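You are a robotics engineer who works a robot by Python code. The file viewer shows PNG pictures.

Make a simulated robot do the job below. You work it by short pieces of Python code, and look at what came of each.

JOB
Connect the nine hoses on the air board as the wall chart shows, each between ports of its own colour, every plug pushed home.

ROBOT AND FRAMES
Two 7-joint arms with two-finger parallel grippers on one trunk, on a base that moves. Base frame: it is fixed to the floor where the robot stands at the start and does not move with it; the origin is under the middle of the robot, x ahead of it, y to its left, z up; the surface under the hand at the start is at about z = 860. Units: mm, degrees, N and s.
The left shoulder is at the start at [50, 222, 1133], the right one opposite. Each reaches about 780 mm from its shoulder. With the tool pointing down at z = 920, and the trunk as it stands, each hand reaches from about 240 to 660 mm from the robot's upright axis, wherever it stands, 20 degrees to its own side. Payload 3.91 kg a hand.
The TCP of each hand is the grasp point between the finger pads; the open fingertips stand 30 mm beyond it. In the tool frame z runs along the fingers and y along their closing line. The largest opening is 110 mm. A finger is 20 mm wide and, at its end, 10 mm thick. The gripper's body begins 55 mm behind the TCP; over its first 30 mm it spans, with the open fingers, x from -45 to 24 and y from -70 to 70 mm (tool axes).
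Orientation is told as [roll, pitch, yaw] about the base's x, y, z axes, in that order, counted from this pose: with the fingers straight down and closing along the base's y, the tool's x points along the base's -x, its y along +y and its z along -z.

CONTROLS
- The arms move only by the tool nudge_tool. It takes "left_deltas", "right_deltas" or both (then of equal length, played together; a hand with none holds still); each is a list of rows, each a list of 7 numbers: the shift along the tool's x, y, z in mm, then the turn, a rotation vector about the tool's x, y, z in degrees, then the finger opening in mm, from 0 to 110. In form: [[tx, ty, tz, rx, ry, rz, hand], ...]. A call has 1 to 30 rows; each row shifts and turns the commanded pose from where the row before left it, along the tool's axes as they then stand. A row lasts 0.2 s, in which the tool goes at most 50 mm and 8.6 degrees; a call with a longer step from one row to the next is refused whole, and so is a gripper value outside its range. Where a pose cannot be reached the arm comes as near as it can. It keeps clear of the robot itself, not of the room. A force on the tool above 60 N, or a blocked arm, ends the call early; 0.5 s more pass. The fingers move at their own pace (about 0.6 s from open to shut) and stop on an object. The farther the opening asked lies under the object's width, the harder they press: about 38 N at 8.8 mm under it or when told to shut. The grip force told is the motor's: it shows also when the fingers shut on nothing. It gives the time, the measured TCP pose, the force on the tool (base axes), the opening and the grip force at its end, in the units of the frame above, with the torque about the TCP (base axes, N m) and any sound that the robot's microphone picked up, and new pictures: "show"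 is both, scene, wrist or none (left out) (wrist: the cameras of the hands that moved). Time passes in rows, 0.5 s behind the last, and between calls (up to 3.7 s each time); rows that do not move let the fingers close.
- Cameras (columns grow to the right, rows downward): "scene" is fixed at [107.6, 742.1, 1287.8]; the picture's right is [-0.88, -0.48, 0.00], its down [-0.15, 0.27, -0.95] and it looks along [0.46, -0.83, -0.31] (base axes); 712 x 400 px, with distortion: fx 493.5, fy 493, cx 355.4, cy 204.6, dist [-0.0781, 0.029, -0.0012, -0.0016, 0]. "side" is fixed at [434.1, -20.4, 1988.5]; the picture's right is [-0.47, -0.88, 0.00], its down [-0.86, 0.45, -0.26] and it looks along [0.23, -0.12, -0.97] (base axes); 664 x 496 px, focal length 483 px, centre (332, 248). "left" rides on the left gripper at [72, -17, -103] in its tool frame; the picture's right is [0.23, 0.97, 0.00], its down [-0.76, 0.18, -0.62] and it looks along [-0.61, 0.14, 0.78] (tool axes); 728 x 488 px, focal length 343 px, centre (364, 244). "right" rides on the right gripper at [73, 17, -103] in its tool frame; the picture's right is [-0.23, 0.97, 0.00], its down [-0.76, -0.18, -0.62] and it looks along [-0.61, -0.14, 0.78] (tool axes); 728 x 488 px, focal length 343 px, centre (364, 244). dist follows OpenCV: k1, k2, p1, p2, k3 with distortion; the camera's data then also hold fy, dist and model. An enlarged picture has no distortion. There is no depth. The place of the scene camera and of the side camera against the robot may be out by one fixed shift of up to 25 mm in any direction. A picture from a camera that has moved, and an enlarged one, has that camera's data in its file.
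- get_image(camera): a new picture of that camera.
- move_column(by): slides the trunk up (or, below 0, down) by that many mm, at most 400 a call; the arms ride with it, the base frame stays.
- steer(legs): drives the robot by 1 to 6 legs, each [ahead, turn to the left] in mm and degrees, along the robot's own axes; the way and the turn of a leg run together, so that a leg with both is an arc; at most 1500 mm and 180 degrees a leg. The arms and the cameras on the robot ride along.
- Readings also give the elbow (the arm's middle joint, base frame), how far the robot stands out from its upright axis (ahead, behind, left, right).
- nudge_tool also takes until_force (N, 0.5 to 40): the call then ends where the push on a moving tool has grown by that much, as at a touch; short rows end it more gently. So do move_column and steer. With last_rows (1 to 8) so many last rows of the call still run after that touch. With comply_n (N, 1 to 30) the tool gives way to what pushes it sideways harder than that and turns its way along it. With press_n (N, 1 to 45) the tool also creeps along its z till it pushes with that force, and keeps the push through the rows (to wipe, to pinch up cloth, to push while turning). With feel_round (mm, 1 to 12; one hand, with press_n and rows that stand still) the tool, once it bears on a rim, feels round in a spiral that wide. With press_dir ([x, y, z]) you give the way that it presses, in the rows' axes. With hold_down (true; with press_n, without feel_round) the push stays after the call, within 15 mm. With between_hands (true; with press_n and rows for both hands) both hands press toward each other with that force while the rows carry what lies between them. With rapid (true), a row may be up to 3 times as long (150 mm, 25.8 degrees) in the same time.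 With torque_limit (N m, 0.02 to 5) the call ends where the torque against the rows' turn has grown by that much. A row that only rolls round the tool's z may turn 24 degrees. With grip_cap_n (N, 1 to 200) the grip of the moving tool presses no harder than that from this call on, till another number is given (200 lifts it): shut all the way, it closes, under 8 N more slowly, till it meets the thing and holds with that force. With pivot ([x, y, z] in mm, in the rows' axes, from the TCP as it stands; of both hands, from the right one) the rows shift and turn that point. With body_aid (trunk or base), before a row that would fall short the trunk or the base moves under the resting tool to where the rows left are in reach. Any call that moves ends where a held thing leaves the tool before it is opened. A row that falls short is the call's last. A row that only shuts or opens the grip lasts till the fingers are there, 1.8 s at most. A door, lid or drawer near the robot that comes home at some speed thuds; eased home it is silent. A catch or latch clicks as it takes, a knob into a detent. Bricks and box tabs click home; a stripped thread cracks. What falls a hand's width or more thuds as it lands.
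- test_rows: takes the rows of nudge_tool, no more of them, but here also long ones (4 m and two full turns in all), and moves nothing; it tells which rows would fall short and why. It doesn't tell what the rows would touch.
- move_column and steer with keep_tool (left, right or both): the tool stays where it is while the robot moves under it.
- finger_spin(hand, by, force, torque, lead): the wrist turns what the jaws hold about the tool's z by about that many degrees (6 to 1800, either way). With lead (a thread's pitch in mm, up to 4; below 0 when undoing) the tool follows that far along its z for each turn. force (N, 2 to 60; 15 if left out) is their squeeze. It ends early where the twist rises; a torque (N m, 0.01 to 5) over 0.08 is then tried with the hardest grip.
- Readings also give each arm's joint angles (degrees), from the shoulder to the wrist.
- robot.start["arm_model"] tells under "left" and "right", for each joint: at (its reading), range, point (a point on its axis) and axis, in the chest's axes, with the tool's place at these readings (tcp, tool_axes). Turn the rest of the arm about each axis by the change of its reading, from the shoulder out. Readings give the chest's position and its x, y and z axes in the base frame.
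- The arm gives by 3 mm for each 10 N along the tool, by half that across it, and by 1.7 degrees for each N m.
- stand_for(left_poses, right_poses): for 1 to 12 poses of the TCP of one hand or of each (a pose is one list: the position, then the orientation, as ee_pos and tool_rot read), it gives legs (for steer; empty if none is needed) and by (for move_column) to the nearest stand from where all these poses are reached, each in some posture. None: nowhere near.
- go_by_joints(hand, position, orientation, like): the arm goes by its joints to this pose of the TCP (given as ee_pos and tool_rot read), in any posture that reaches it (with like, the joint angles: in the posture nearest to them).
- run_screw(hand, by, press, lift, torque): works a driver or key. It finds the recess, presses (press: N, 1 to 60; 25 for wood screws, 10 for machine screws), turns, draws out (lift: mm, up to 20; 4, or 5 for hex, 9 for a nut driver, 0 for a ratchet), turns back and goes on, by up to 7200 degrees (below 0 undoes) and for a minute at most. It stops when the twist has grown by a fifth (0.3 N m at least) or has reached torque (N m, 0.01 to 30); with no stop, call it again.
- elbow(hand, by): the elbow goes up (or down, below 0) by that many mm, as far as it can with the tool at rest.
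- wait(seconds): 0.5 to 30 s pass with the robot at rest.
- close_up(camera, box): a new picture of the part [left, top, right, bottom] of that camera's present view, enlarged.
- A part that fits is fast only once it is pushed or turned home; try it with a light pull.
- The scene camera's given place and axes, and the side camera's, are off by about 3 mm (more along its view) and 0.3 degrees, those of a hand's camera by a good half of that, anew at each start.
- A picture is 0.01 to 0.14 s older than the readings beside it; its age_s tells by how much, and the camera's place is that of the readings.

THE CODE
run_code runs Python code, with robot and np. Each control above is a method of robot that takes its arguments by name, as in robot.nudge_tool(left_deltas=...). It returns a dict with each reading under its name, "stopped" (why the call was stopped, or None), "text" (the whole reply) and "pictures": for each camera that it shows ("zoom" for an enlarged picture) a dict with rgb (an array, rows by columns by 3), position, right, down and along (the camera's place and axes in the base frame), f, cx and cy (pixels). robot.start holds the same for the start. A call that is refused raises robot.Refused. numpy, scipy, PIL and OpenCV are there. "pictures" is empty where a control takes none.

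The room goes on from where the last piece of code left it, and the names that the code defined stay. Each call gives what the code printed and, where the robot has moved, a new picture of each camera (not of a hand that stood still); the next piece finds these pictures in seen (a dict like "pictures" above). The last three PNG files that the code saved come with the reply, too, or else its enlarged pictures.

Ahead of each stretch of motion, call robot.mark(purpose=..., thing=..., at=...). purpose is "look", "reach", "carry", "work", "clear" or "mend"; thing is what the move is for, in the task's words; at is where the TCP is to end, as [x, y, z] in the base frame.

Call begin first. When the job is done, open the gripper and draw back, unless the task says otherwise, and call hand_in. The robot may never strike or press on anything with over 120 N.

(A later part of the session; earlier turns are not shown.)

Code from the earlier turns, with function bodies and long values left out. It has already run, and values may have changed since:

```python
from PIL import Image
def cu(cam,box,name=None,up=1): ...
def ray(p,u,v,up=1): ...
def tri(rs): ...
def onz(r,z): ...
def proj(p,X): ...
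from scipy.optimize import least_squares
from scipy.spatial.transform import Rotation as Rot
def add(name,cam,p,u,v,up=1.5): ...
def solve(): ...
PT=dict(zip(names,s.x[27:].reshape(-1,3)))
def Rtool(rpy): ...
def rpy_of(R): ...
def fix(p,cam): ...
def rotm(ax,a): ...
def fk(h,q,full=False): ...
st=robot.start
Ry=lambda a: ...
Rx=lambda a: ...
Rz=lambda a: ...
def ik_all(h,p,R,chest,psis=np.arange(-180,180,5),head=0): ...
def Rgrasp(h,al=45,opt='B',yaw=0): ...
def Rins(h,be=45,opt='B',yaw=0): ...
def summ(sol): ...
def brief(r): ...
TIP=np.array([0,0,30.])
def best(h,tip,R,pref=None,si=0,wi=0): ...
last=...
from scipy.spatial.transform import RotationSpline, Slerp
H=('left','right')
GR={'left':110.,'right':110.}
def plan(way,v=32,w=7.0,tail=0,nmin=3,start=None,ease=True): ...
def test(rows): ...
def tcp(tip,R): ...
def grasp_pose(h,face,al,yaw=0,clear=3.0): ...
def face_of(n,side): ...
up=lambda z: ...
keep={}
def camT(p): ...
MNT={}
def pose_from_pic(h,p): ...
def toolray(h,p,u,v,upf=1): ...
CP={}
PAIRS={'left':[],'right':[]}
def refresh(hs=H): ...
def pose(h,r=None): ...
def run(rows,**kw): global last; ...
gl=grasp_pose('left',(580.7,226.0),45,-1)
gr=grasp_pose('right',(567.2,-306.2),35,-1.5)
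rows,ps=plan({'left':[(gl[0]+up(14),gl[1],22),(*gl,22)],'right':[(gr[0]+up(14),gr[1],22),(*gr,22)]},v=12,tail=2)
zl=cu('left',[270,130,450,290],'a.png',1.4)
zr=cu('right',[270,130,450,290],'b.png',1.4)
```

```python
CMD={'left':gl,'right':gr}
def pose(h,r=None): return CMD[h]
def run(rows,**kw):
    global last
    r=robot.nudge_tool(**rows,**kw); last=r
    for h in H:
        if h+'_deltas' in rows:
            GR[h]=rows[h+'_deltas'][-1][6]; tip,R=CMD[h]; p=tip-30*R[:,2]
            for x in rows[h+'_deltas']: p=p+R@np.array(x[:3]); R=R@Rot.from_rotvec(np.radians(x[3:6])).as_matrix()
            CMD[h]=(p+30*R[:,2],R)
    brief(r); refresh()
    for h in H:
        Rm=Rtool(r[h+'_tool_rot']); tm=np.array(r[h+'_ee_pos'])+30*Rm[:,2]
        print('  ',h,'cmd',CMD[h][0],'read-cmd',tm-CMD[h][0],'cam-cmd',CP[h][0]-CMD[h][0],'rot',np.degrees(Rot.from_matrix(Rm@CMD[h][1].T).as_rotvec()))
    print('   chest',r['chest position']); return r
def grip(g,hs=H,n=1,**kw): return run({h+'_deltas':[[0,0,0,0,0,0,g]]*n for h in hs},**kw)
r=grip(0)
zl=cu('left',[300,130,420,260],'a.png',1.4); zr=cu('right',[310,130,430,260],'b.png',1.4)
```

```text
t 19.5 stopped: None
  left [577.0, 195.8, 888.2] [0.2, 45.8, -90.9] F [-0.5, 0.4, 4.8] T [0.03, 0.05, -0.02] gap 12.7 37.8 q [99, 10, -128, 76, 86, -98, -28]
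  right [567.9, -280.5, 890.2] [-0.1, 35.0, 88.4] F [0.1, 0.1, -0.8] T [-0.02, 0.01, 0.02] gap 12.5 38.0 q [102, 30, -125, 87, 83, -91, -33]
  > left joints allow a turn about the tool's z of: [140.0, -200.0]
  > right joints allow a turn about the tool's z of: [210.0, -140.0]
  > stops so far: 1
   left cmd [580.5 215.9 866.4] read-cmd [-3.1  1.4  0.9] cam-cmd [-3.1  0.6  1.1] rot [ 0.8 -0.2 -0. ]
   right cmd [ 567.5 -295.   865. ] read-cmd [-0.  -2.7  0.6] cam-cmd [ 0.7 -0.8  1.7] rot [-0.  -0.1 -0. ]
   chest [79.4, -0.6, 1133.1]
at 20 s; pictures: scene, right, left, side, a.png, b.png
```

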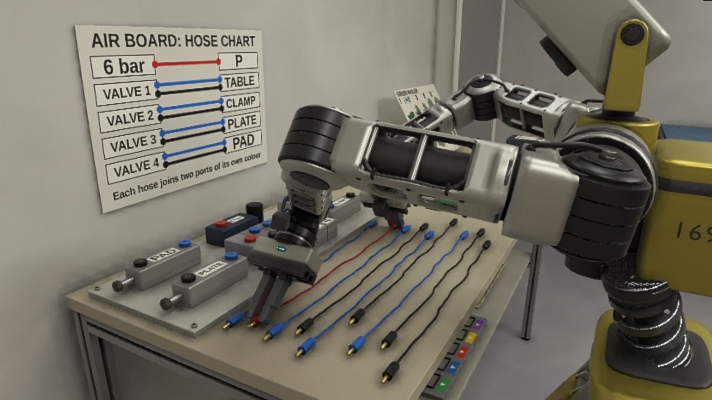

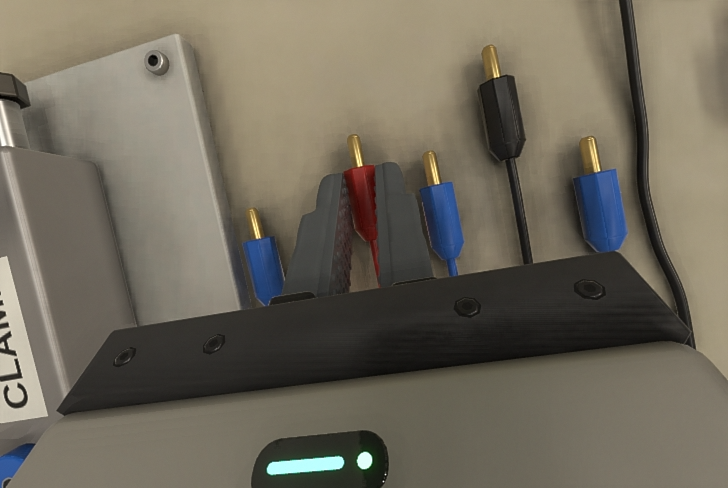

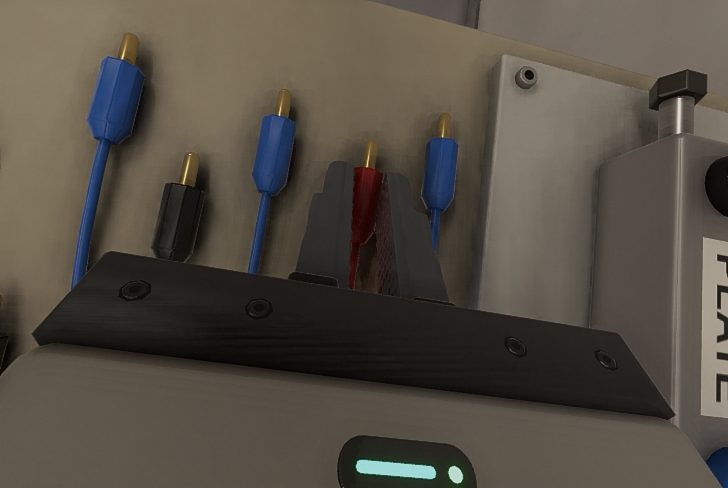

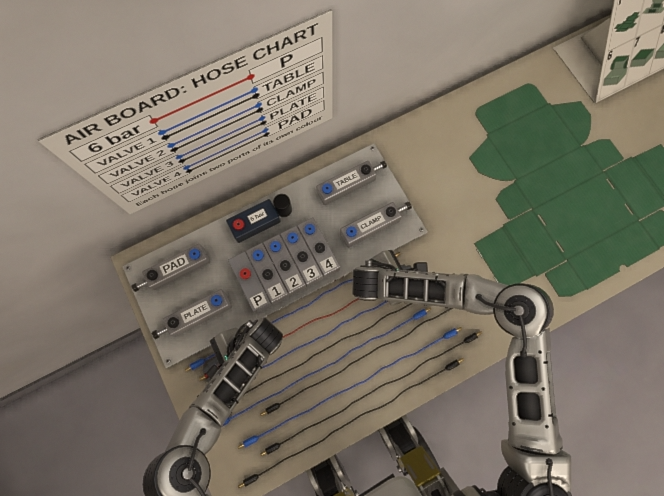

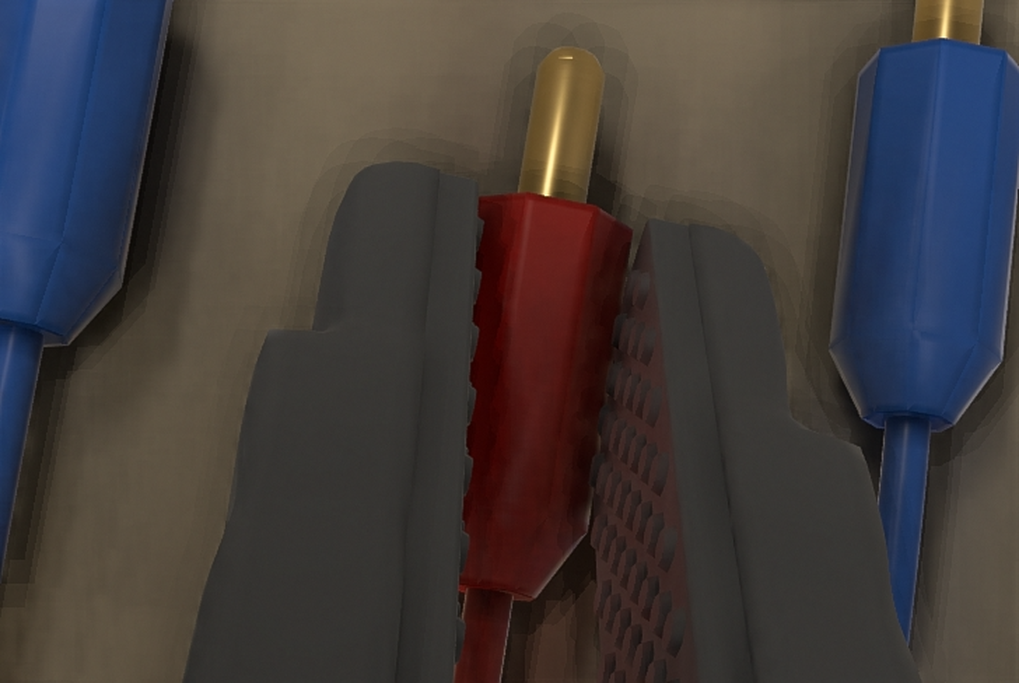

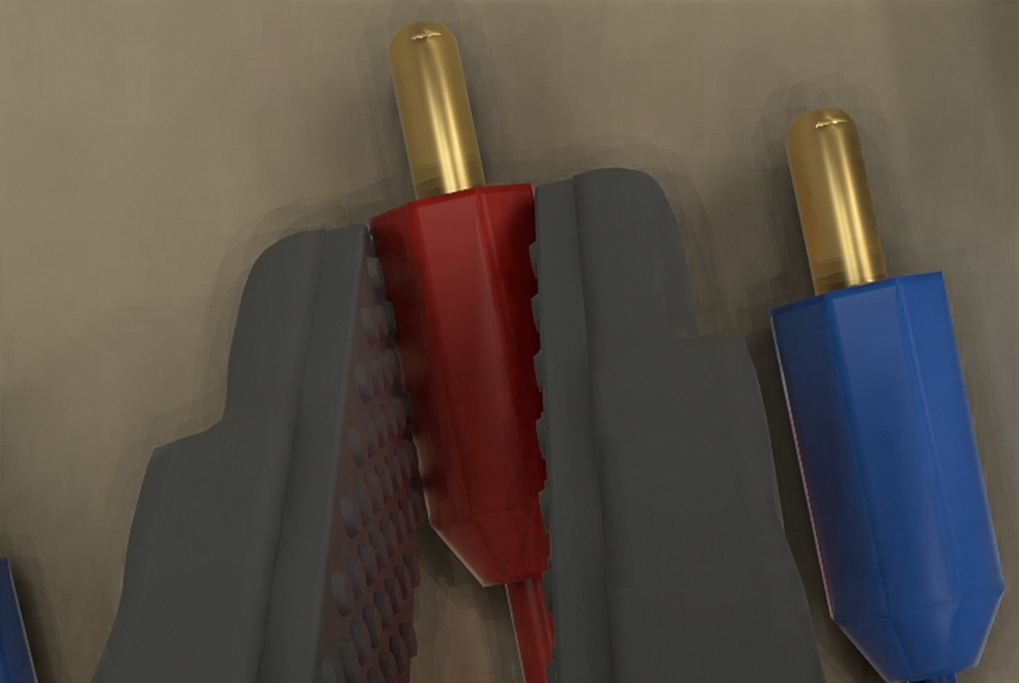

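```python
def slerp(Ra,Rb,t): return Slerp([0,1],Rot.from_matrix([Ra,Rb]))(t).as_matrix()
def body_pts(h):
    sg=-1 if h=='left' else 1
    pts=[(x,y,z) for x in(-24,24) for y in(-52,0,52) for z in(-55,-90,-120)]+[(-45,y,z) for y in(-25,25) for z in(-55,-110)]
    pts+=[(x,y,z) for x in(-10,10) for y in(-18,18) for z in(30,0,-30)]
    pts+=[(81+a,sg*19+b,-115+c) for a,b,c in((18,0,0),(0,0,18),(0,0,-18),(0,16,0),(0,-16,0))]
    pts+=[(42*np.cos(t),42*np.sin(t),z) for t in np.arange(0,6.28,.785) for z in(-140,-190,-230)]
    return np.array(pts,float)
def check(ps):
    dm=1e9;zl_={}
    for i in range(len(next(iter(ps.values())))):
        W={}
        for h in H:
            t,R=ps[h][i] if h in ps else CMD[h]; W[h]=(t-30*R[:,2])+body_pts(h)@R.T
        dm=min(dm,np.linalg.norm(W['left'][:,None]-W['right'][None],axis=2).min())
    print('hand-hand min',round(dm),'; span',[int(np.linalg.norm(a[0]-b[0])) for a,b in zip(ps['left'],ps['right'])] if len(ps)==2 else '')
RL=Rins('left',45,'B',-40); RR=Rins('right',55,'B',20)
way={'left':[(gl[0]+[0,-6,35],slerp(gl[1],RL,.08),0),(np.array([620,190,985.]),slerp(gl[1],RL,.55),0),(np.array([700,120,1050.]),RL,0)],
     'right':[(gr[0]+[0,6,35],slerp(gr[1],RR,.08),0),(np.array([630,-240,985.]),slerp(gr[1],RR,.55),0),(np.array([760,-110,1050.]),RR,0)]}
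rows,ps=plan(way); check(ps); t_=test(rows)
if 'every row' in t_['text']:
    robot.mark(purpose='carry',thing='red hose to 6 bar and P',at=tcp([734,45,930],RL)); r=run(rows)
```

```text
hand-hand min 128 ; span [506, 498, 490, 482, 475, 467, 459, 449, 438, 425, 408, 387, 362, 334, 304, 272, 248, 237]
TEST 18 rows: every row is in reach
t 23.6 stopped: None
  left [682.1, 134.6, 1070.5] [0.5, -44.8, -40.7] F [-0.3, 0.3, -0.5] T [0.01, -0.02, 0.03] gap 12.7 38.0 q [105, 42, -99, 86, 97, -48, 5]
  right [736.3, -120.9, 1064.6] [-0.1, -55.0, 20.1] F [-0.3, 0.9, 0.4] T [0.0, -0.03, 0.03] gap 12.5 37.6 q [103, 34, -101, 83, 66, -41, 44]
  > left joints allow a turn about the tool's z of: [170.0, -170.0]
  > right joints allow a turn about the tool's z of: [190.0, -230.0]
  > stops so far: 1
   left cmd [ 700.  120. 1050.] read-cmd [-1.7  1.  -0.8] cam-cmd [-2.4  1.6 -0.5] rot [ 0.4 -0.1 -0.3]
   right cmd [ 760. -110. 1050.] read-cmd [-0.6 -2.5 -2.6] cam-cmd [-0.1 -3.3 -1. ] rot [-0.1 -0.   0. ]
   chest [81.3, 1.1, 1130.3]
at 24 s; pictures: scene, right, left, side
```

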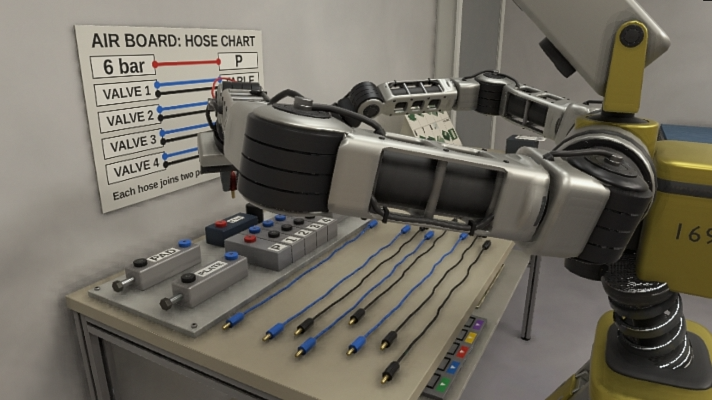

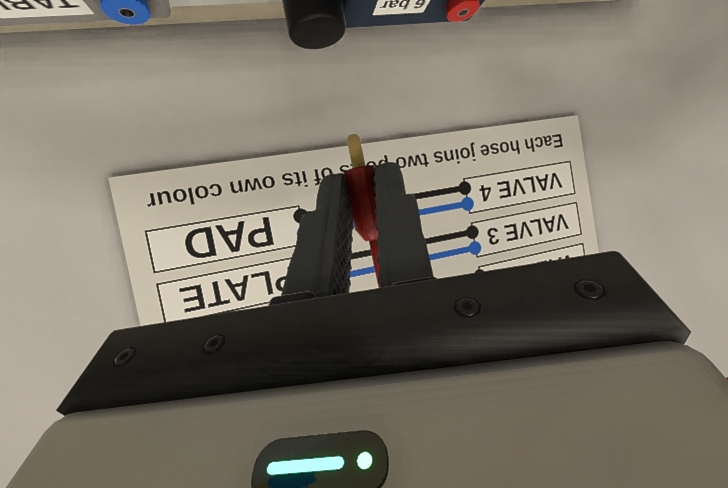

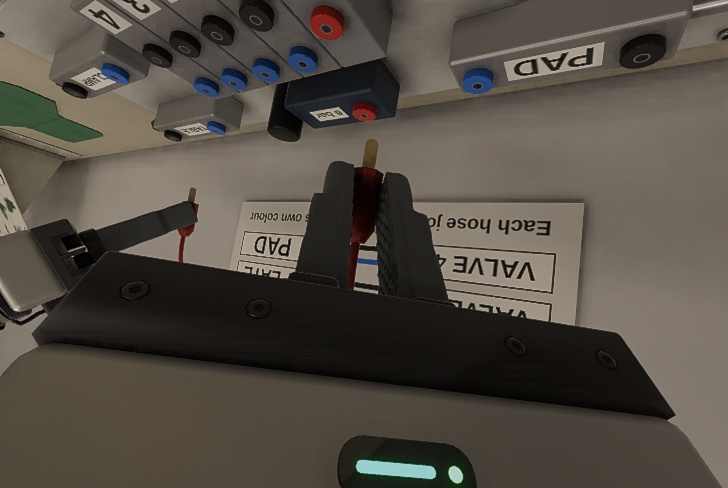

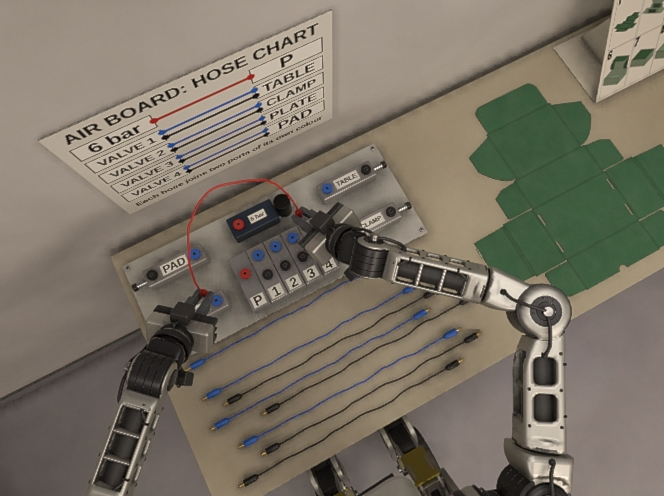

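```python
def pin_from(h,z,u,v,upf,al):
    a=np.array([np.cos(np.radians(al)),0,np.sin(np.radians(al))]); n=np.array([np.sin(np.radians(al)),0,-np.cos(np.radians(al))])
    dl=6.5-10*np.sin(np.radians(al)); o,d=toolray(h,z,u,v,upf)
    X=o+d*((dl-(o-TIP)@n)/(d@n)); return X,round(float((X-TIP)@a),2)
print(pin_from('left',zl,571,46,1.4,45),pin_from('left',zl,553,196,1.4,45),pin_from('left',zl,490,590,1.4,45))
print(pin_from('right',zr,421,21,1.4,35),pin_from('right',zr,450,191,1.4,35),pin_from('right',zr,524,581,1.4,35))
zl2=cu('left',[300,130,420,260],'a.png',1.4); zr2=cu('right',[310,130,430,260],'b.png',1.4)
keep['L1']=cu('left',[130,0,510,140]); keep['R1']=cu('right',[90,0,500,60])
z_=cu('left',[140,170,240,260],'c.png',1.0)
```

```text
(array([16.1, -0.7, 46.9]), 23.36) (array([ 6.7, -0.1, 37.5]), 10.04) (array([-17.3,   0.2,  13.5]), -23.89)
(array([20.5,  0.1, 43.4]), 24.5) (array([ 8.9, -0.2, 35.3]), 10.35) (array([-18.2,  -0.1,  16.3]), -22.74)
at 24 s; pictures: a.png, b.png, c.png
```

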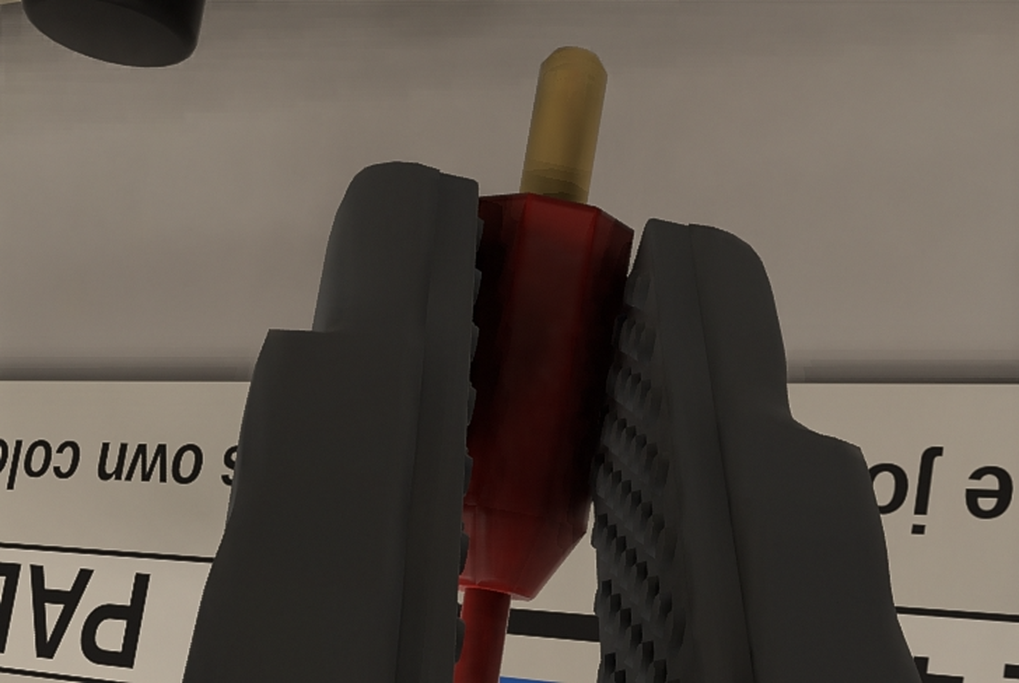

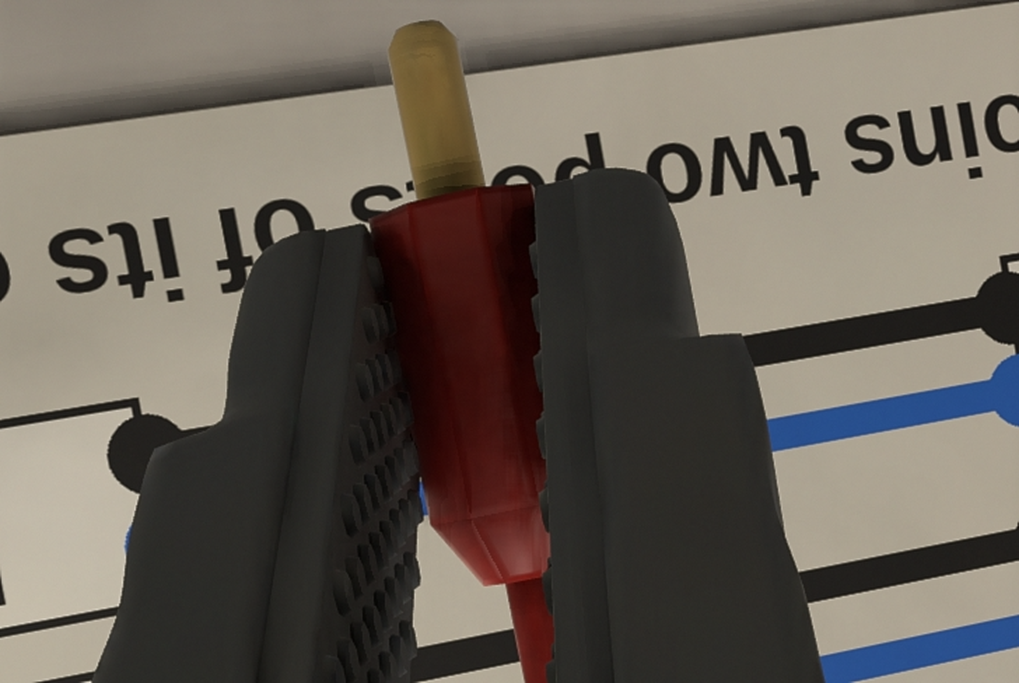

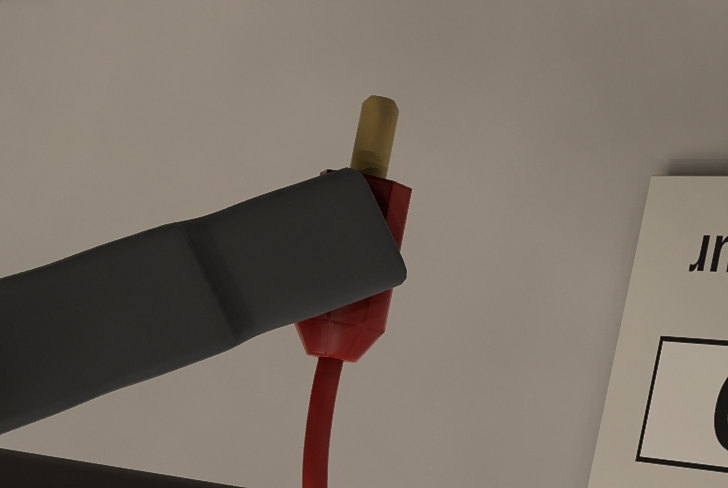

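```python
PIN={'left':pin_from('left',zl2,574,46,1.4,45)[0],'right':pin_from('right',zr2,420,20,1.4,35)[0]}; print(PIN)
OFF={'left':np.array([-2.0,1.0,-0.3]),'right':np.array([0.,-2.3,-1.0])}   # true minus commanded
def over(h,port,R,dz):
    pin=PT[port]+up(dz)-OFF[h]; return pin-R@(PIN[h]-TIP)
way={'left':[(over('left','P',RL,45)+[-6,12,0],RL,0),(over('left','P',RL,12),RL,0)],'right':[(over('right','6bar',RR,45)+[-14,-18,0],RR,0),(over('right','6bar',RR,12),RR,0)]}
rows,ps=plan(way,v=28); check(ps); t_=test(rows)
if 'every row' in t_['text']:
    r=run(rows)
    zl=cu('left',[310,80,430,200],'a.png',1.4); zr=cu('right',[290,80,410,200],'b.png',1.4); zs=cu('side',[205,195,305,295],'c.png',1.2)
```

```text
{'left': array([16.2, -0.4, 47. ]), 'right': array([20.6,  0. , 43.5])}
hand-hand min 31 ; span [223, 198, 174, 153, 136, 124, 117, 115, 115]
TEST 9 rows: every row is in reach
t 26.3 stopped: None
  left [718.0, 57.8, 972.3] [0.5, -44.7, -40.7] F [0.2, 0.4, 0.3] T [0.0, 0.02, 0.01] gap 12.7 38.1 q [94, 26, -103, 74, 89, -37, 10]
  right [823.8, -0.0, 972.7] [-0.2, -55.0, 20.2] F [-0.5, -0.2, 0.3] T [0.0, 0.01, 0.04] gap 12.4 38.0 q [86, -2, -97, 31, 74, -31, 25]
  > left joints allow a turn about the tool's z of: [180.0, -160.0]
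  > right joints allow a turn about the tool's z of: [150.0, -200.0]
  > stops so far: 1
   left cmd [735.9  44.6 954. ] read-cmd [-1.7 -0.3 -3. ] cam-cmd [-2.5 -0.6 -3.3] rot [ 0.5 -0.  -0.3]
   right cmd [846.4  11.3 956. ] read-cmd [ 0.5 -2.9 -0.5] cam-cmd [ 1.3 -2.8  0.3] rot [-0.1 -0.   0. ]
   chest [79.9, -0.2, 1134.6]
at 27 s; pictures: scene, right, left, side, a.png, b.png, c.png
```

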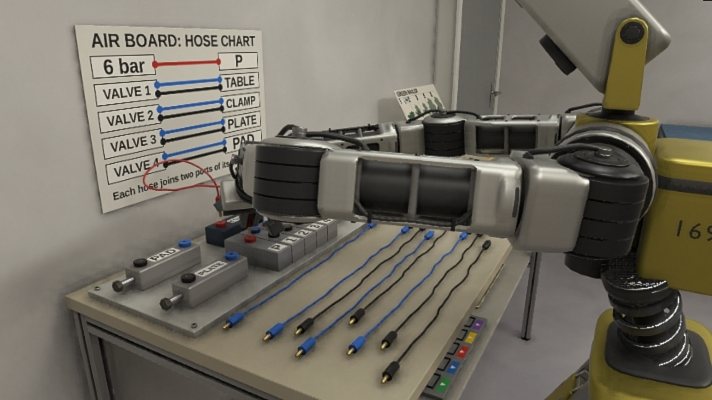

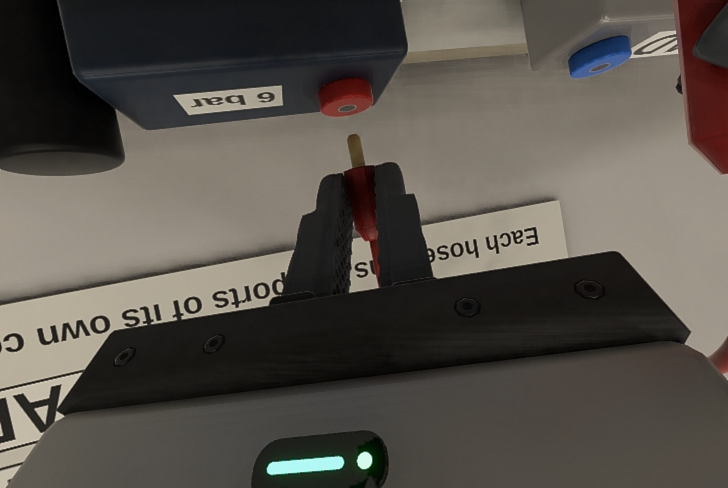

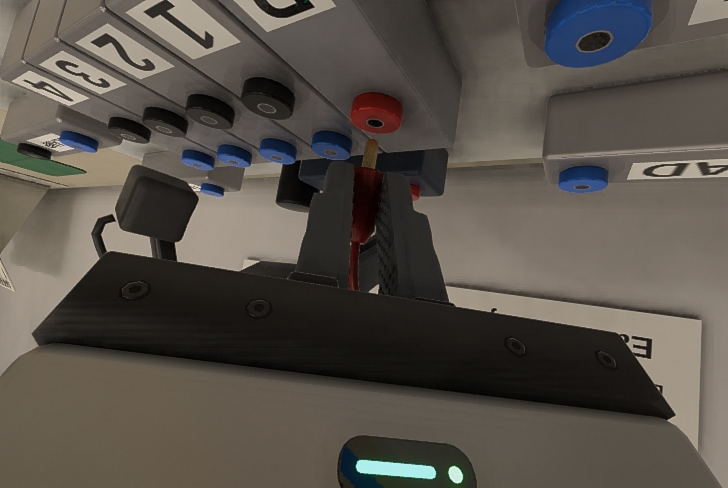

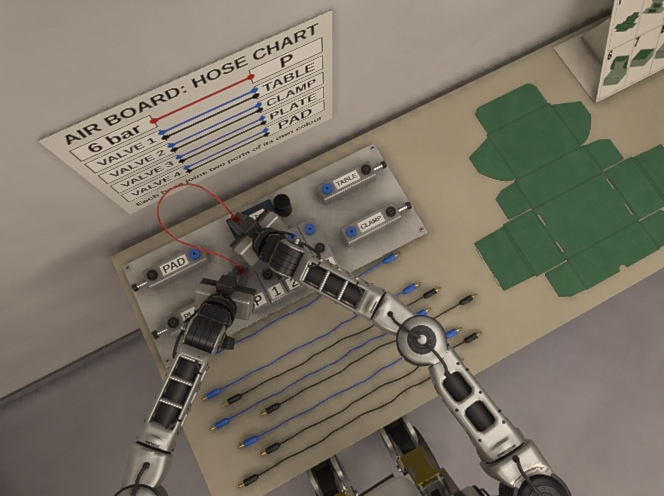

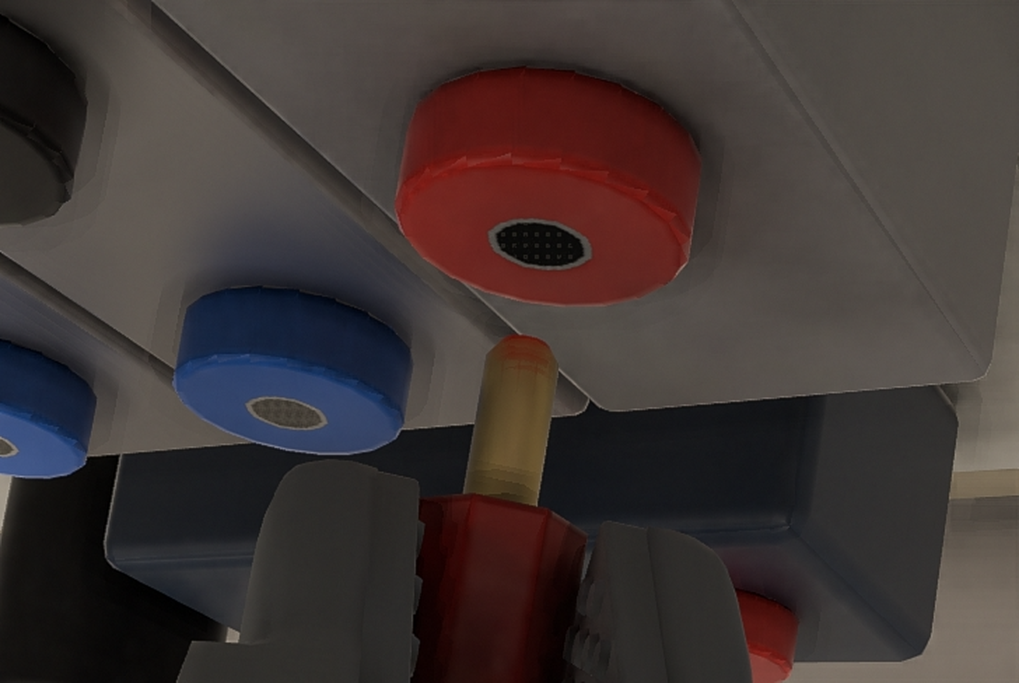

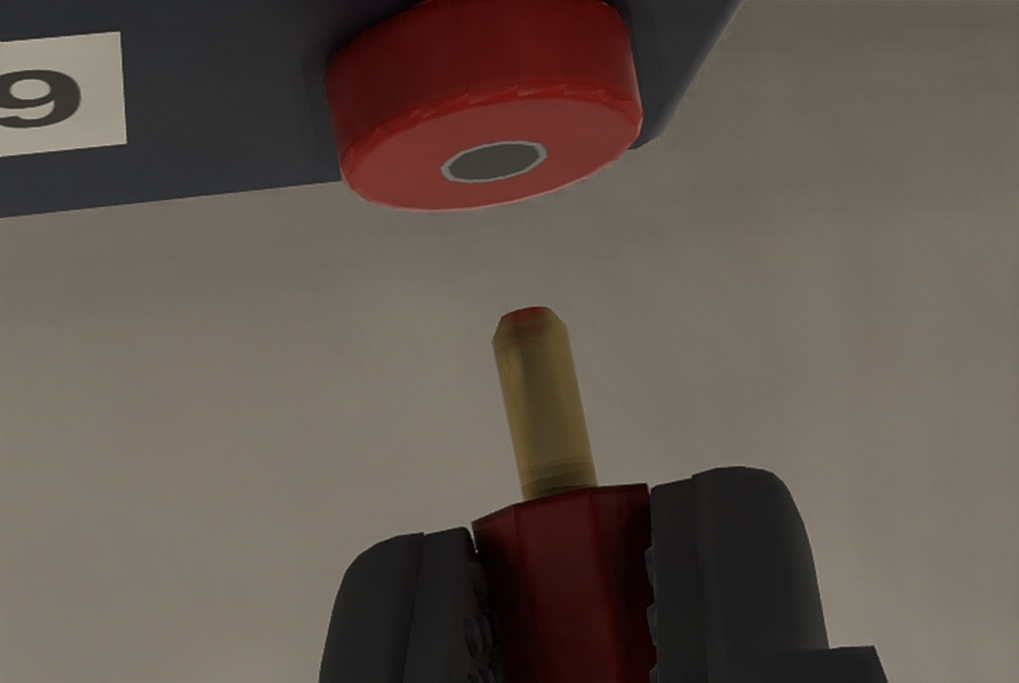

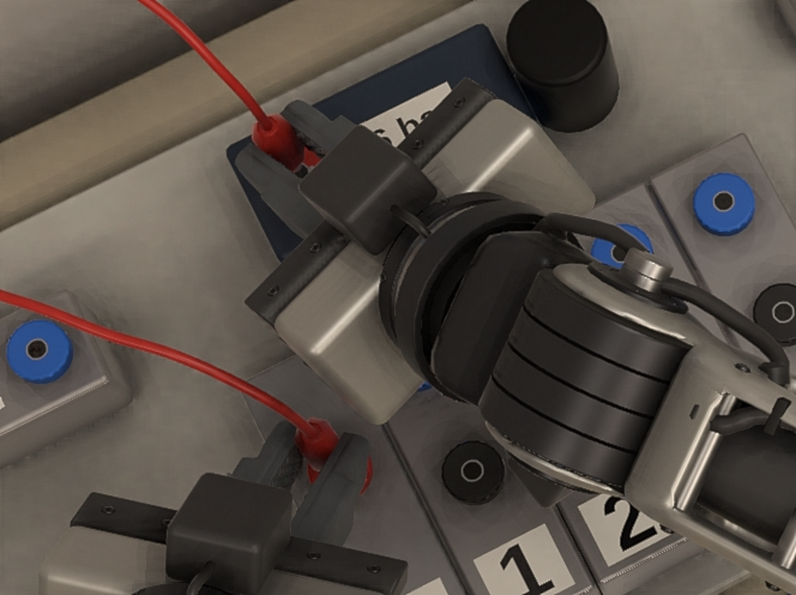

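```python
import cv2
from scipy.ndimage import map_coordinates, gaussian_filter
# regular port grid fitted to the measured ports
nom={'6bar':(137,8),'P':(25,44),'PADb':(120,126),'PADk':(120,230),'PLATEb':(0,126),'PLATEk':(0,230),'TABLEb':(120,-214),'TABLEk':(120,-318),'CLAMPb':(0,-214),'CLAMPk':(0,-318)}
for i in range(4): nom[f'{i+1}b']=(50,-44*i); nom[f'{i+1}k']=(0,-44*i)
A_=np.array([nom[k] for k in nom],float);B_=np.array([PT[k][:2] for k in nom])
f_=least_squares(lambda x:((A_@Rz(x[2])[:2,:2].T+x[:2])-B_).ravel(),[709,0,0]); print(f_.x.round(2).tolist(),dict(zip(nom,f_.fun.reshape(-1,2).round(1).tolist())))
PORT={k:np.r_[Rz(f_.x[2])[:2,:2]@np.array(nom[k],float)+f_.x[:2],918.3] for k in nom}
def projN(p,X):
    d=np.asarray(X,float)-p['position']; z=d@p['along']
    return np.stack([p['cx']+p['f']*(d@p['right'])/z,p['cy']+p['f']*(d@p['down'])/z],-1)
def samp(img,uv):
    return np.stack([map_coordinates(img[...,c],[uv[...,1]-.5,uv[...,0]-.5],order=1,mode='nearest') for c in range(3)],-1)
TH=np.arange(0,2*np.pi,2*np.pi/36); CIR=np.c_[np.cos(TH),np.sin(TH),0*TH]
def find_port(cam,full,k,shift=np.zeros(3),rad=11):
    X=PORT[k]+shift
    if (X-full['position'])@full['along']<40: return None
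    c=projN(full,X); Hh,Ww=full['rgb'].shape[:2]
    if not(10<c[0]<Ww-10 and 8<c[1]<Hh-8): return None
    half=max(41,np.abs(projN(full,X+22*CIR)-c).max())
    x0,y0=np.clip(c[0]-half,0,Ww-2*half),np.clip(c[1]-half,0,Hh-2*half)
    z=cu(cam,[int(x0),int(y0),int(x0+2*half),int(y0+2*half)])
    img=gaussian_filter(z['rgb'].astype(float),(.6,.6,0))
    def sc(off):
        C_=X+np.c_[off,np.zeros(len(off))]
        a=samp(img,projN(z,C_[:,None]+3.8*CIR)); b=samp(img,projN(z,C_[:,None]+5.0*CIR))
        if k[-1]=='k': d=(a-b).mean(-1)
        else:
            sat=lambda x:(x.max(-1)-x.min(-1))
            d=sat(b)-sat(a)+0.5*(a.min(-1)-b.min(-1))
        d=np.sort(d,1); return d[:,:30].mean(1)
    g=np.arange(-rad,rad+.01,.4); off=np.array(np.meshgrid(g,g)).reshape(2,-1).T; s1=sc(off); o=off[s1.argmax()]
    g=np.arange(-.6,.61,.05); off=o+np.array(np.meshgrid(g,g)).reshape(2,-1).T; s1=sc(off); w=np.clip(s1-0.9*s1.max(),0,None)+1e-9; o=(off*w[:,None]).sum(0)/w.sum()
    uv=projN(z,X+np.r_[o,0]); return dict(k=k,z=z,uv=uv,score=s1.max(),off=o)
def sheet(dets,name):
    T=[]
    for d in dets:
        im=d['z']['rgb'].copy(); X=onz(ray(d['z'],*d['uv']),918.3)
        for q in projN(d['z'],X+4.2*CIR)[::3]: cv2.circle(im,(int(q[0]),int(q[1])),1,(0,255,0),-1)
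        u,v=d['uv']; im=cv2.getRectSubPix(im,(200,130),(float(u),float(v))); cv2.putText(im,d['k']+' %.0f'%d['score'],(2,14),0,.5,(255,255,0),1); T.append(im)
    while len(T)%5: T.append(np.zeros_like(T[0]))
    Image.fromarray(np.vstack([np.hstack(T[i:i+5]) for i in range(0,len(T),5)])).save(name)
DET={}
for h in H:
    full=robot.get_image(camera=h)['pictures'][h]
    DET[h]=[d for d in(find_port(h,full,k) for k in PORT) if d]
    print(h,[(d['k'],round(d['score']),d['off'].round(1).tolist()) for d in DET[h]])
sheet(DET['left']+DET['right'],'a.png')
```

```text
[708.93, 0.81, -0.06] {'6bar': [0.2, -0.1], 'P': [-0.1, -0.1], 'PADb': [-0.1, 0.3], 'PADk': [0.3, 0.1], 'PLATEb': [0.0, 0.2], 'PLATEk': [-0.3, 0.3], 'TABLEb': [0.2, -0.0], 'TABLEk': [0.0, -0.2], 'CLAMPb': [-0.1, -0.2], 'CLAMPk': [-0.1, 0.0], '1b': [-0.0, -0.0], '1k': [-0.1, -0.0], '2b': [0.1, -0.1], '2k': [-0.0, -0.0], '3b': [-0.0, -0.0], '3k': [-0.2, -0.0], '4b': [-0.0, 0.0], '4k': [0.1, -0.0]}
left [('6bar', 5, [-8.8, 5.0]), ('P', 68, [2.0, -2.5]), ('PADb', 92, [1.7, -1.8]), ('PLATEb', 77, [2.1, -1.9]), ('TABLEb', 49, [0.8, -0.8]), ('TABLEk', 0, [2.0, 0.4]), ('CLAMPb', 68, [1.9, -3.4]), ('CLAMPk', 37, [1.9, -3.1]), ('1b', 60, [1.9, -2.5]), ('1k', 55, [1.9, -3.0]), ('2b', 85, [1.9, -2.6]), ('2k', 54, [2.0, -3.2]), ('3b', 75, [2.0, -2.8]), ('3k', 54, [2.1, -3.6]), ('4b', 79, [1.8, -2.6]), ('4k', 61, [1.9, -3.4])]
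right [('6bar', 80, [7.1, 0.4]), ('PADb', 86, [6.8, 3.3])]
at 27 s; pictures: a.png
```

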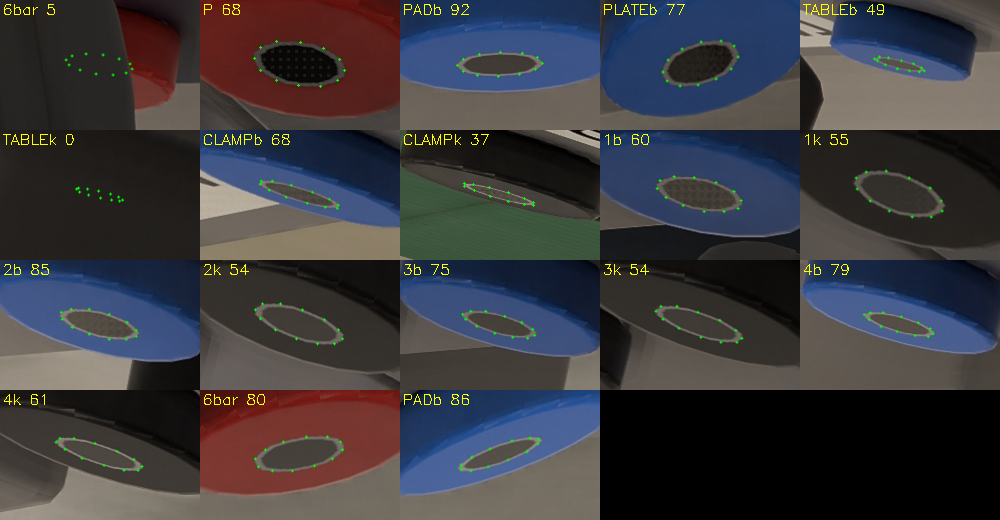

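```python
def collar(d):
    """rays grazing the port collar's two sides, at 3 mm under its top"""
    z=d['z']; X=onz(ray(z,*d['uv']),918.3); v=X-z['position']; v[2]=0; v/=np.linalg.norm(v); s_=np.array([-v[1],v[0],0])
    img=gaussian_filter(z['rgb'].astype(float),(.7,.7,0)); out=[]
    for sg in(-1,1):
        t=np.arange(10,15,.02); P_=X+sg*t[:,None,None]*s_+np.arange(-5,-1.9,.5)[None,:,None]*up(1)
        c=samp(img,projN(z,P_)).mean(1); g=np.linalg.norm(c[10:]-c[:-10],axis=1); i=g.argmax(); m=(g>.6*g[i])&(np.abs(np.arange(len(g))-i)<20)
        tt=(t[5:-5][m]*g[m]).sum()/g[m].sum(); out.append((projN(z,X+sg*tt*s_+up(-3.5)),g[i]))
    return out
DIA=24.
def pnp(dets,use_collar=(),verbose=True):
    z0=dets[0]['z']; c0=np.array(z0['position'],float)
    def res(x):
        Rr=Rot.from_rotvec(np.radians(x[3:])).as_matrix(); r=[]
        for d in dets:
            q=dict(d['z'],position=c0+x[:3],right=Rr@d['z']['right'],down=Rr@d['z']['down'],along=Rr@d['z']['along'])
            dist=np.linalg.norm(PORT[d['k']]-c0); sig=np.hypot(.7,0.08*q['f']/dist)
            r+=list((projN(q,PORT[d['k']])-d['uv'])/sig)
            if d['k'] in use_collar:
                w=0
                for uv,g in d['col']:
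                    o,dd=ray(q,*uv); dd=dd[:2]/np.linalg.norm(dd[:2]); e=PORT[d['k']][:2]-o[:2]; w+=abs(dd[0]*e[1]-dd[1]*e[0])
                d['w']=w; r.append((w-DIA)/0.12)
        return np.r_[r,x[:3]/2.5,x[3:]/0.2]
    s_=least_squares(res,np.zeros(6),loss='soft_l1',f_scale=2); C=np.linalg.inv(s_.jac.T@s_.jac); res(s_.x)
    if verbose: print('   pnp dx',s_.x.round(2).tolist(),'sd',np.sqrt(np.diag(C))[:3].round(2).tolist(),'n',len(dets),'cost %.1f'%s_.cost,[(d['k'],round(d['w'],2)) for d in dets if d['k'] in use_collar])
    return s_.x
def pin_world(h,z,x,P=None):
    t,R=pose_from_pic(h,z); X=t+R@(PIN[h] if P is None else P); c0=np.array(z['position'],float)
    return c0+x[:3]+Rot.from_rotvec(np.radians(x[3:])).apply(X-c0)
dl=[d for d in DET['left'] if d['score']>30]; dr=[d for d in DET['right'] if d['score']>30]
for d in dl+dr: d['col']=collar(d)
xl=pnp(dl); 
_=pnp(dl,('P','1k','1b','PADb','2k'))
xr=pnp(dr); _=pnp(dr,('6bar',))
print((pin_world('left',dl[0]['z'],xl)-PORT['P']).round(2).tolist(),(pin_world('right',dr[0]['z'],xr)-PORT['6bar']).round(2).tolist())
ZS=fix(zs,'side')
for k,(u,v),zz_ in(('P',(315,429),918.3+9+47.5),('6bar',(267,123),918.3+12+47.5)): print(k,onz(ray(ZS,u,v,1.2),zz_)-PORT[k])
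print(onz(ray(ZS,471.5,470,1.2),918.3)-PORT['1k'],onz(ray(ZS,37.5,348,1.2),918.3)-PORT['PADb'])
```

```text
pnp dx [-1.34, 2.21, -1.23, -0.08, -0.26, -0.08] sd [0.1, 0.07, 0.14] n 14 cost 2.2 []
   pnp dx [-1.38, 2.22, -1.19, -0.07, -0.25, -0.08] sd [0.1, 0.07, 0.14] n 14 cost 13.9 [('P', np.float64(23.86)), ('PADb', np.float64(23.56)), ('1b', np.float64(23.77)), ('1k', np.float64(23.62)), ('2k', np.float64(23.77))]
   pnp dx [-3.45, 0.27, -1.16, -0.02, 0.03, 0.06] sd [0.6, 0.46, 0.56] n 2 cost 1.0 []
   pnp dx [-3.82, 0.5, -1.04, -0.05, 0.03, -0.05] sd [0.55, 0.44, 0.56] n 2 cost 2.0 [('6bar', np.float64(23.85))]
[-1.55, 0.83, 8.29] [-2.46, -0.15, 11.94]
P [ 1.  -2.3 56.5]
6bar [ 0.5  0.3 59.5]
[0.5 0.1 0. ] [ 0.3 -0.6  0. ]
at 27 s; pictures: none, as the robot has not moved
```

```python
q1=cu('scene',[190,180,257,247],'a.png',1.4); q2=cu('side',[205,190,288,273],'b.png',1.6); q3=cu('side',[205,235,288,318],'c.png',1.6)
print(q1['f'],q2['f'])
```

```text
2903.8 2884.8
at 27 s; pictures: a.png, b.png, c.png
```

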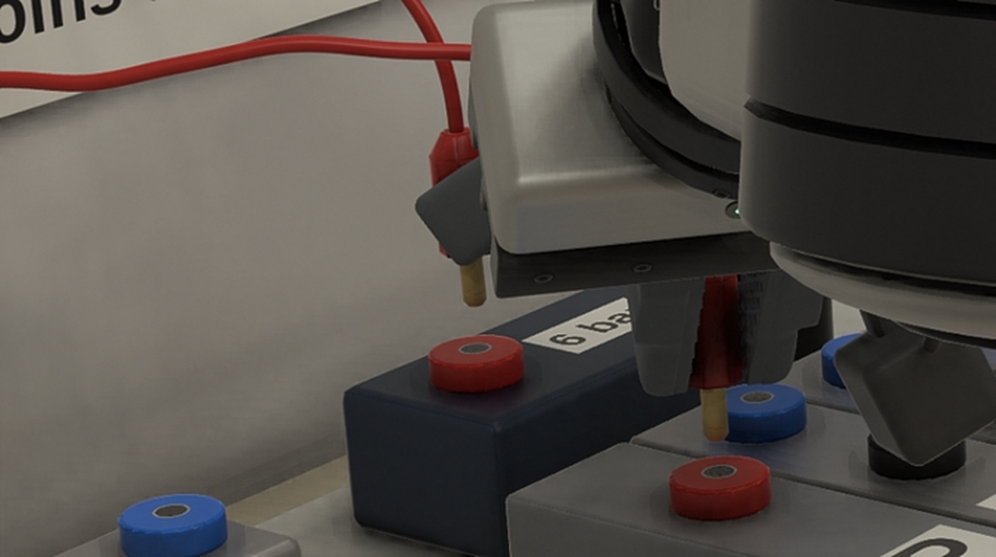

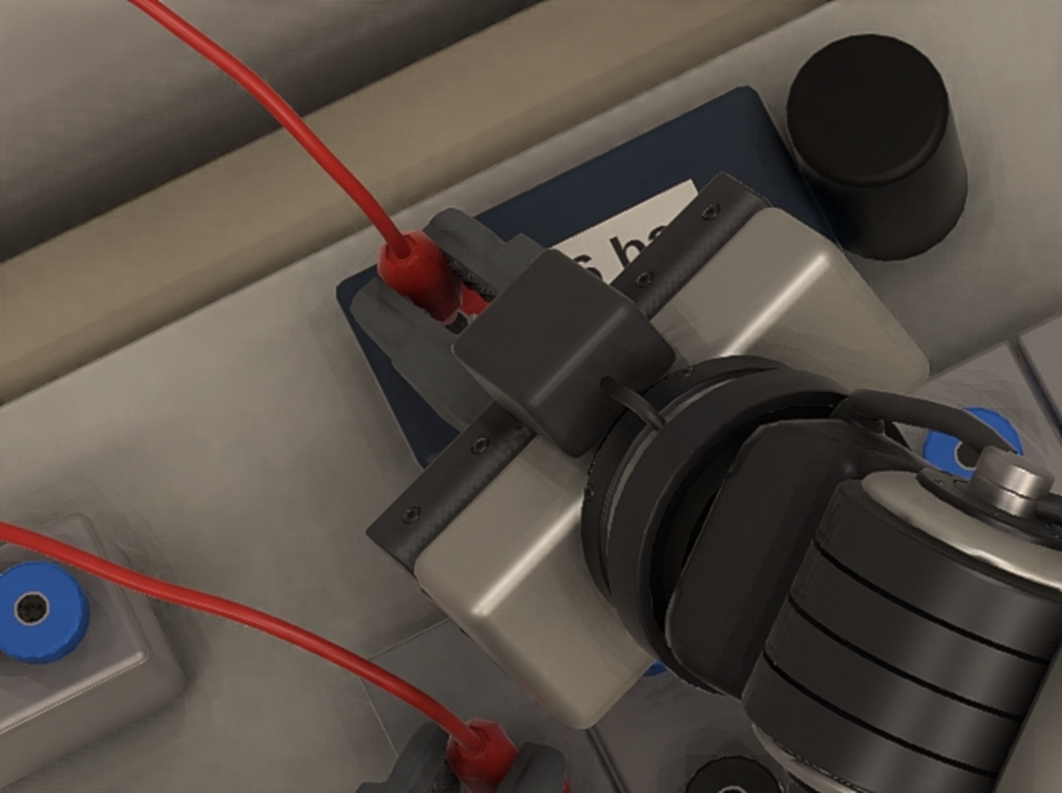

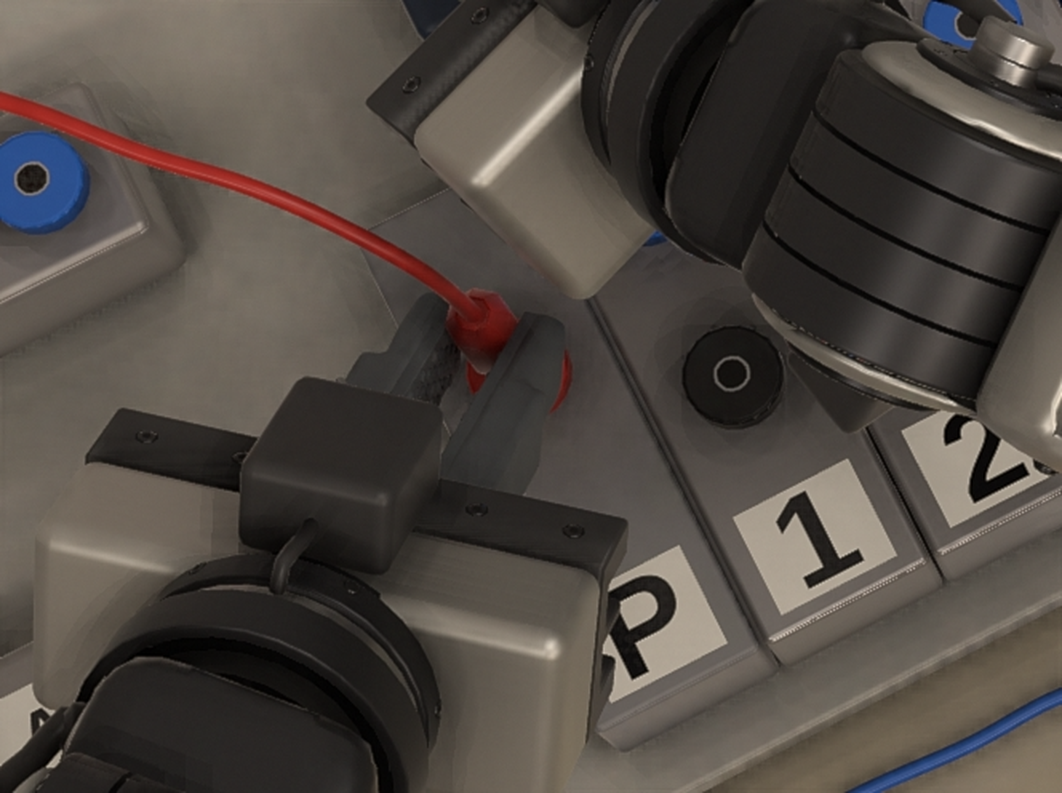

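```python
def corrected(z,x):
    Rr=Rot.from_rotvec(np.radians(x[3:])).as_matrix()
    return dict(z,position=z['position']+x[:3],right=Rr@z['right'],down=Rr@z['down'],along=Rr@z['along'])
def local(Z,k,u,v,upf):
    o,d=ray(Z,u,v,upf); e=PORT[k]-o; return dict(Z,position=Z['position']+(e-d*(e@d)))
Q1=fix(q1,'scene');Q2=fix(q2,'side');Q3=fix(q3,'side')
xr=pnp(dr,('6bar',))
rr=[ray(corrected(zr,xr),523,309,1.4),ray(local(Q1,'6bar',475,348,1.4),475.5,303,1.4)]
X,e=tri(rr); print('right pin',(X-PORT['6bar']).round(2).tolist(),e)
t,R=pose_from_pic('right',corrected(zr,xr)); print(' in tool',R.T@(X-t),PIN['right'])
rr=[ray(corrected(zr2 if False else dict(zr2,**{k:corrected(zr,xr)[k] for k in('position','right','down','along')}),np.zeros(6)),524,581,1.4),ray(local(Q1,'6bar',475,348,1.4),455.5,132,1.4),ray(local(Q2,'PADb',32,608,1.6),402,250,1.6)]
X,e=tri(rr); print('right rear',(X-PORT['6bar']).round(2).tolist(),e)
cl=corrected(zl,xl)
rr=[ray(cl,523,337,1.4),ray(local(Q1,'P',719,471.5,1.4),716.5,438,1.4)]
X,e=tri(rr); print('left pin',(X-PORT['P']).round(2).tolist(),e)
rr=[ray(dict(zl2,**{k:cl[k] for k in('position','right','down','along')}),489,591,1.4),ray(local(Q3,'1k',732,373,1.6),472,313,1.6)]
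X,e=tri(rr); print('left rear',(X-PORT['P']).round(2).tolist(),e)
t,R=pose_from_pic('left',cl); print(' rear in tool',R.T@(X-t),' tool rpy',rpy_of(R))
```

```text
pnp dx [-3.82, 0.5, -1.04, -0.05, 0.03, -0.05] sd [0.55, 0.44, 0.56] n 2 cost 2.0 [('6bar', np.float64(23.85))]
right pin [-1.29, -0.26, 12.15] [0.34, 0.34]
 in tool [19.7 -0.5 44.5] [20.6  0.  43.5]
right rear [-0.44, 0.77, 59.15] [0.49, 0.33, 0.24]
left pin [0.07, -0.14, 8.14] [0.39, 0.39]
left rear [0.39, -0.22, 55.49] [0.1, 0.1]
 rear in tool [-18.7   0.5  15.1]  tool rpy [  0.6 -45.  -40.7]
at 27 s; pictures: none, as the robot has not moved
```

```python
def shift(h,d): return (CMD[h][0]+np.array(d,float),CMD[h][1],GR[h])
way={'left':[shift('left',[-.1,.15,-6]),shift('left',[-.1,.15,-15.2])],'right':[shift('right',[1.1,.1,-9]),shift('right',[1.1,.1,-19.1])]}
rows,ps=plan(way,v=4,tail=2)
robot.mark(purpose='work',thing='red plugs into P and 6 bar',at=tcp(CMD['left'][0]-up(22),RL))
r=run(rows,until_force=8)
zl=cu('left',[310,100,430,220],'a.png',1.4); zr=cu('right',[290,100,410,220],'b.png',1.4)
```

```text
t 28.5 stopped: None
  left [717.8, 57.1, 959.6] [0.7, -45.3, -40.8] F [4.0, -1.9, 1.9] T [-0.14, -0.25, 0.01] gap 12.7 37.9 q [93, 26, -103, 74, 87, -35, 12]
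  right [824.1, 0.5, 955.4] [-0.2, -55.3, 20.3] F [0.3, -0.8, 4.1] T [0.03, -0.06, 0.02] gap 12.4 38.2 q [84, -4, -96, 28, 74, -29, 23]
  > left joints allow a turn about the tool's z of: [180.0, -160.0]
  > right joints allow a turn about the tool's z of: [150.0, -200.0]
  > stops so far: 1
   left cmd [735.8  44.7 938.8] read-cmd [-1.6 -1.3 -0.3] cam-cmd [-1.3 -0.5 -0.6] rot [ 0.2 -0.5 -0.3]
   right cmd [847.5  11.4 936.9] read-cmd [-0.3 -2.4  1.4] cam-cmd [ 0.9 -3.5  3.6] rot [-0.  -0.3  0.1]
   chest [79.5, -0.3, 1134.6]
at 29 s; pictures: scene, right, left, side, a.png, b.png
```

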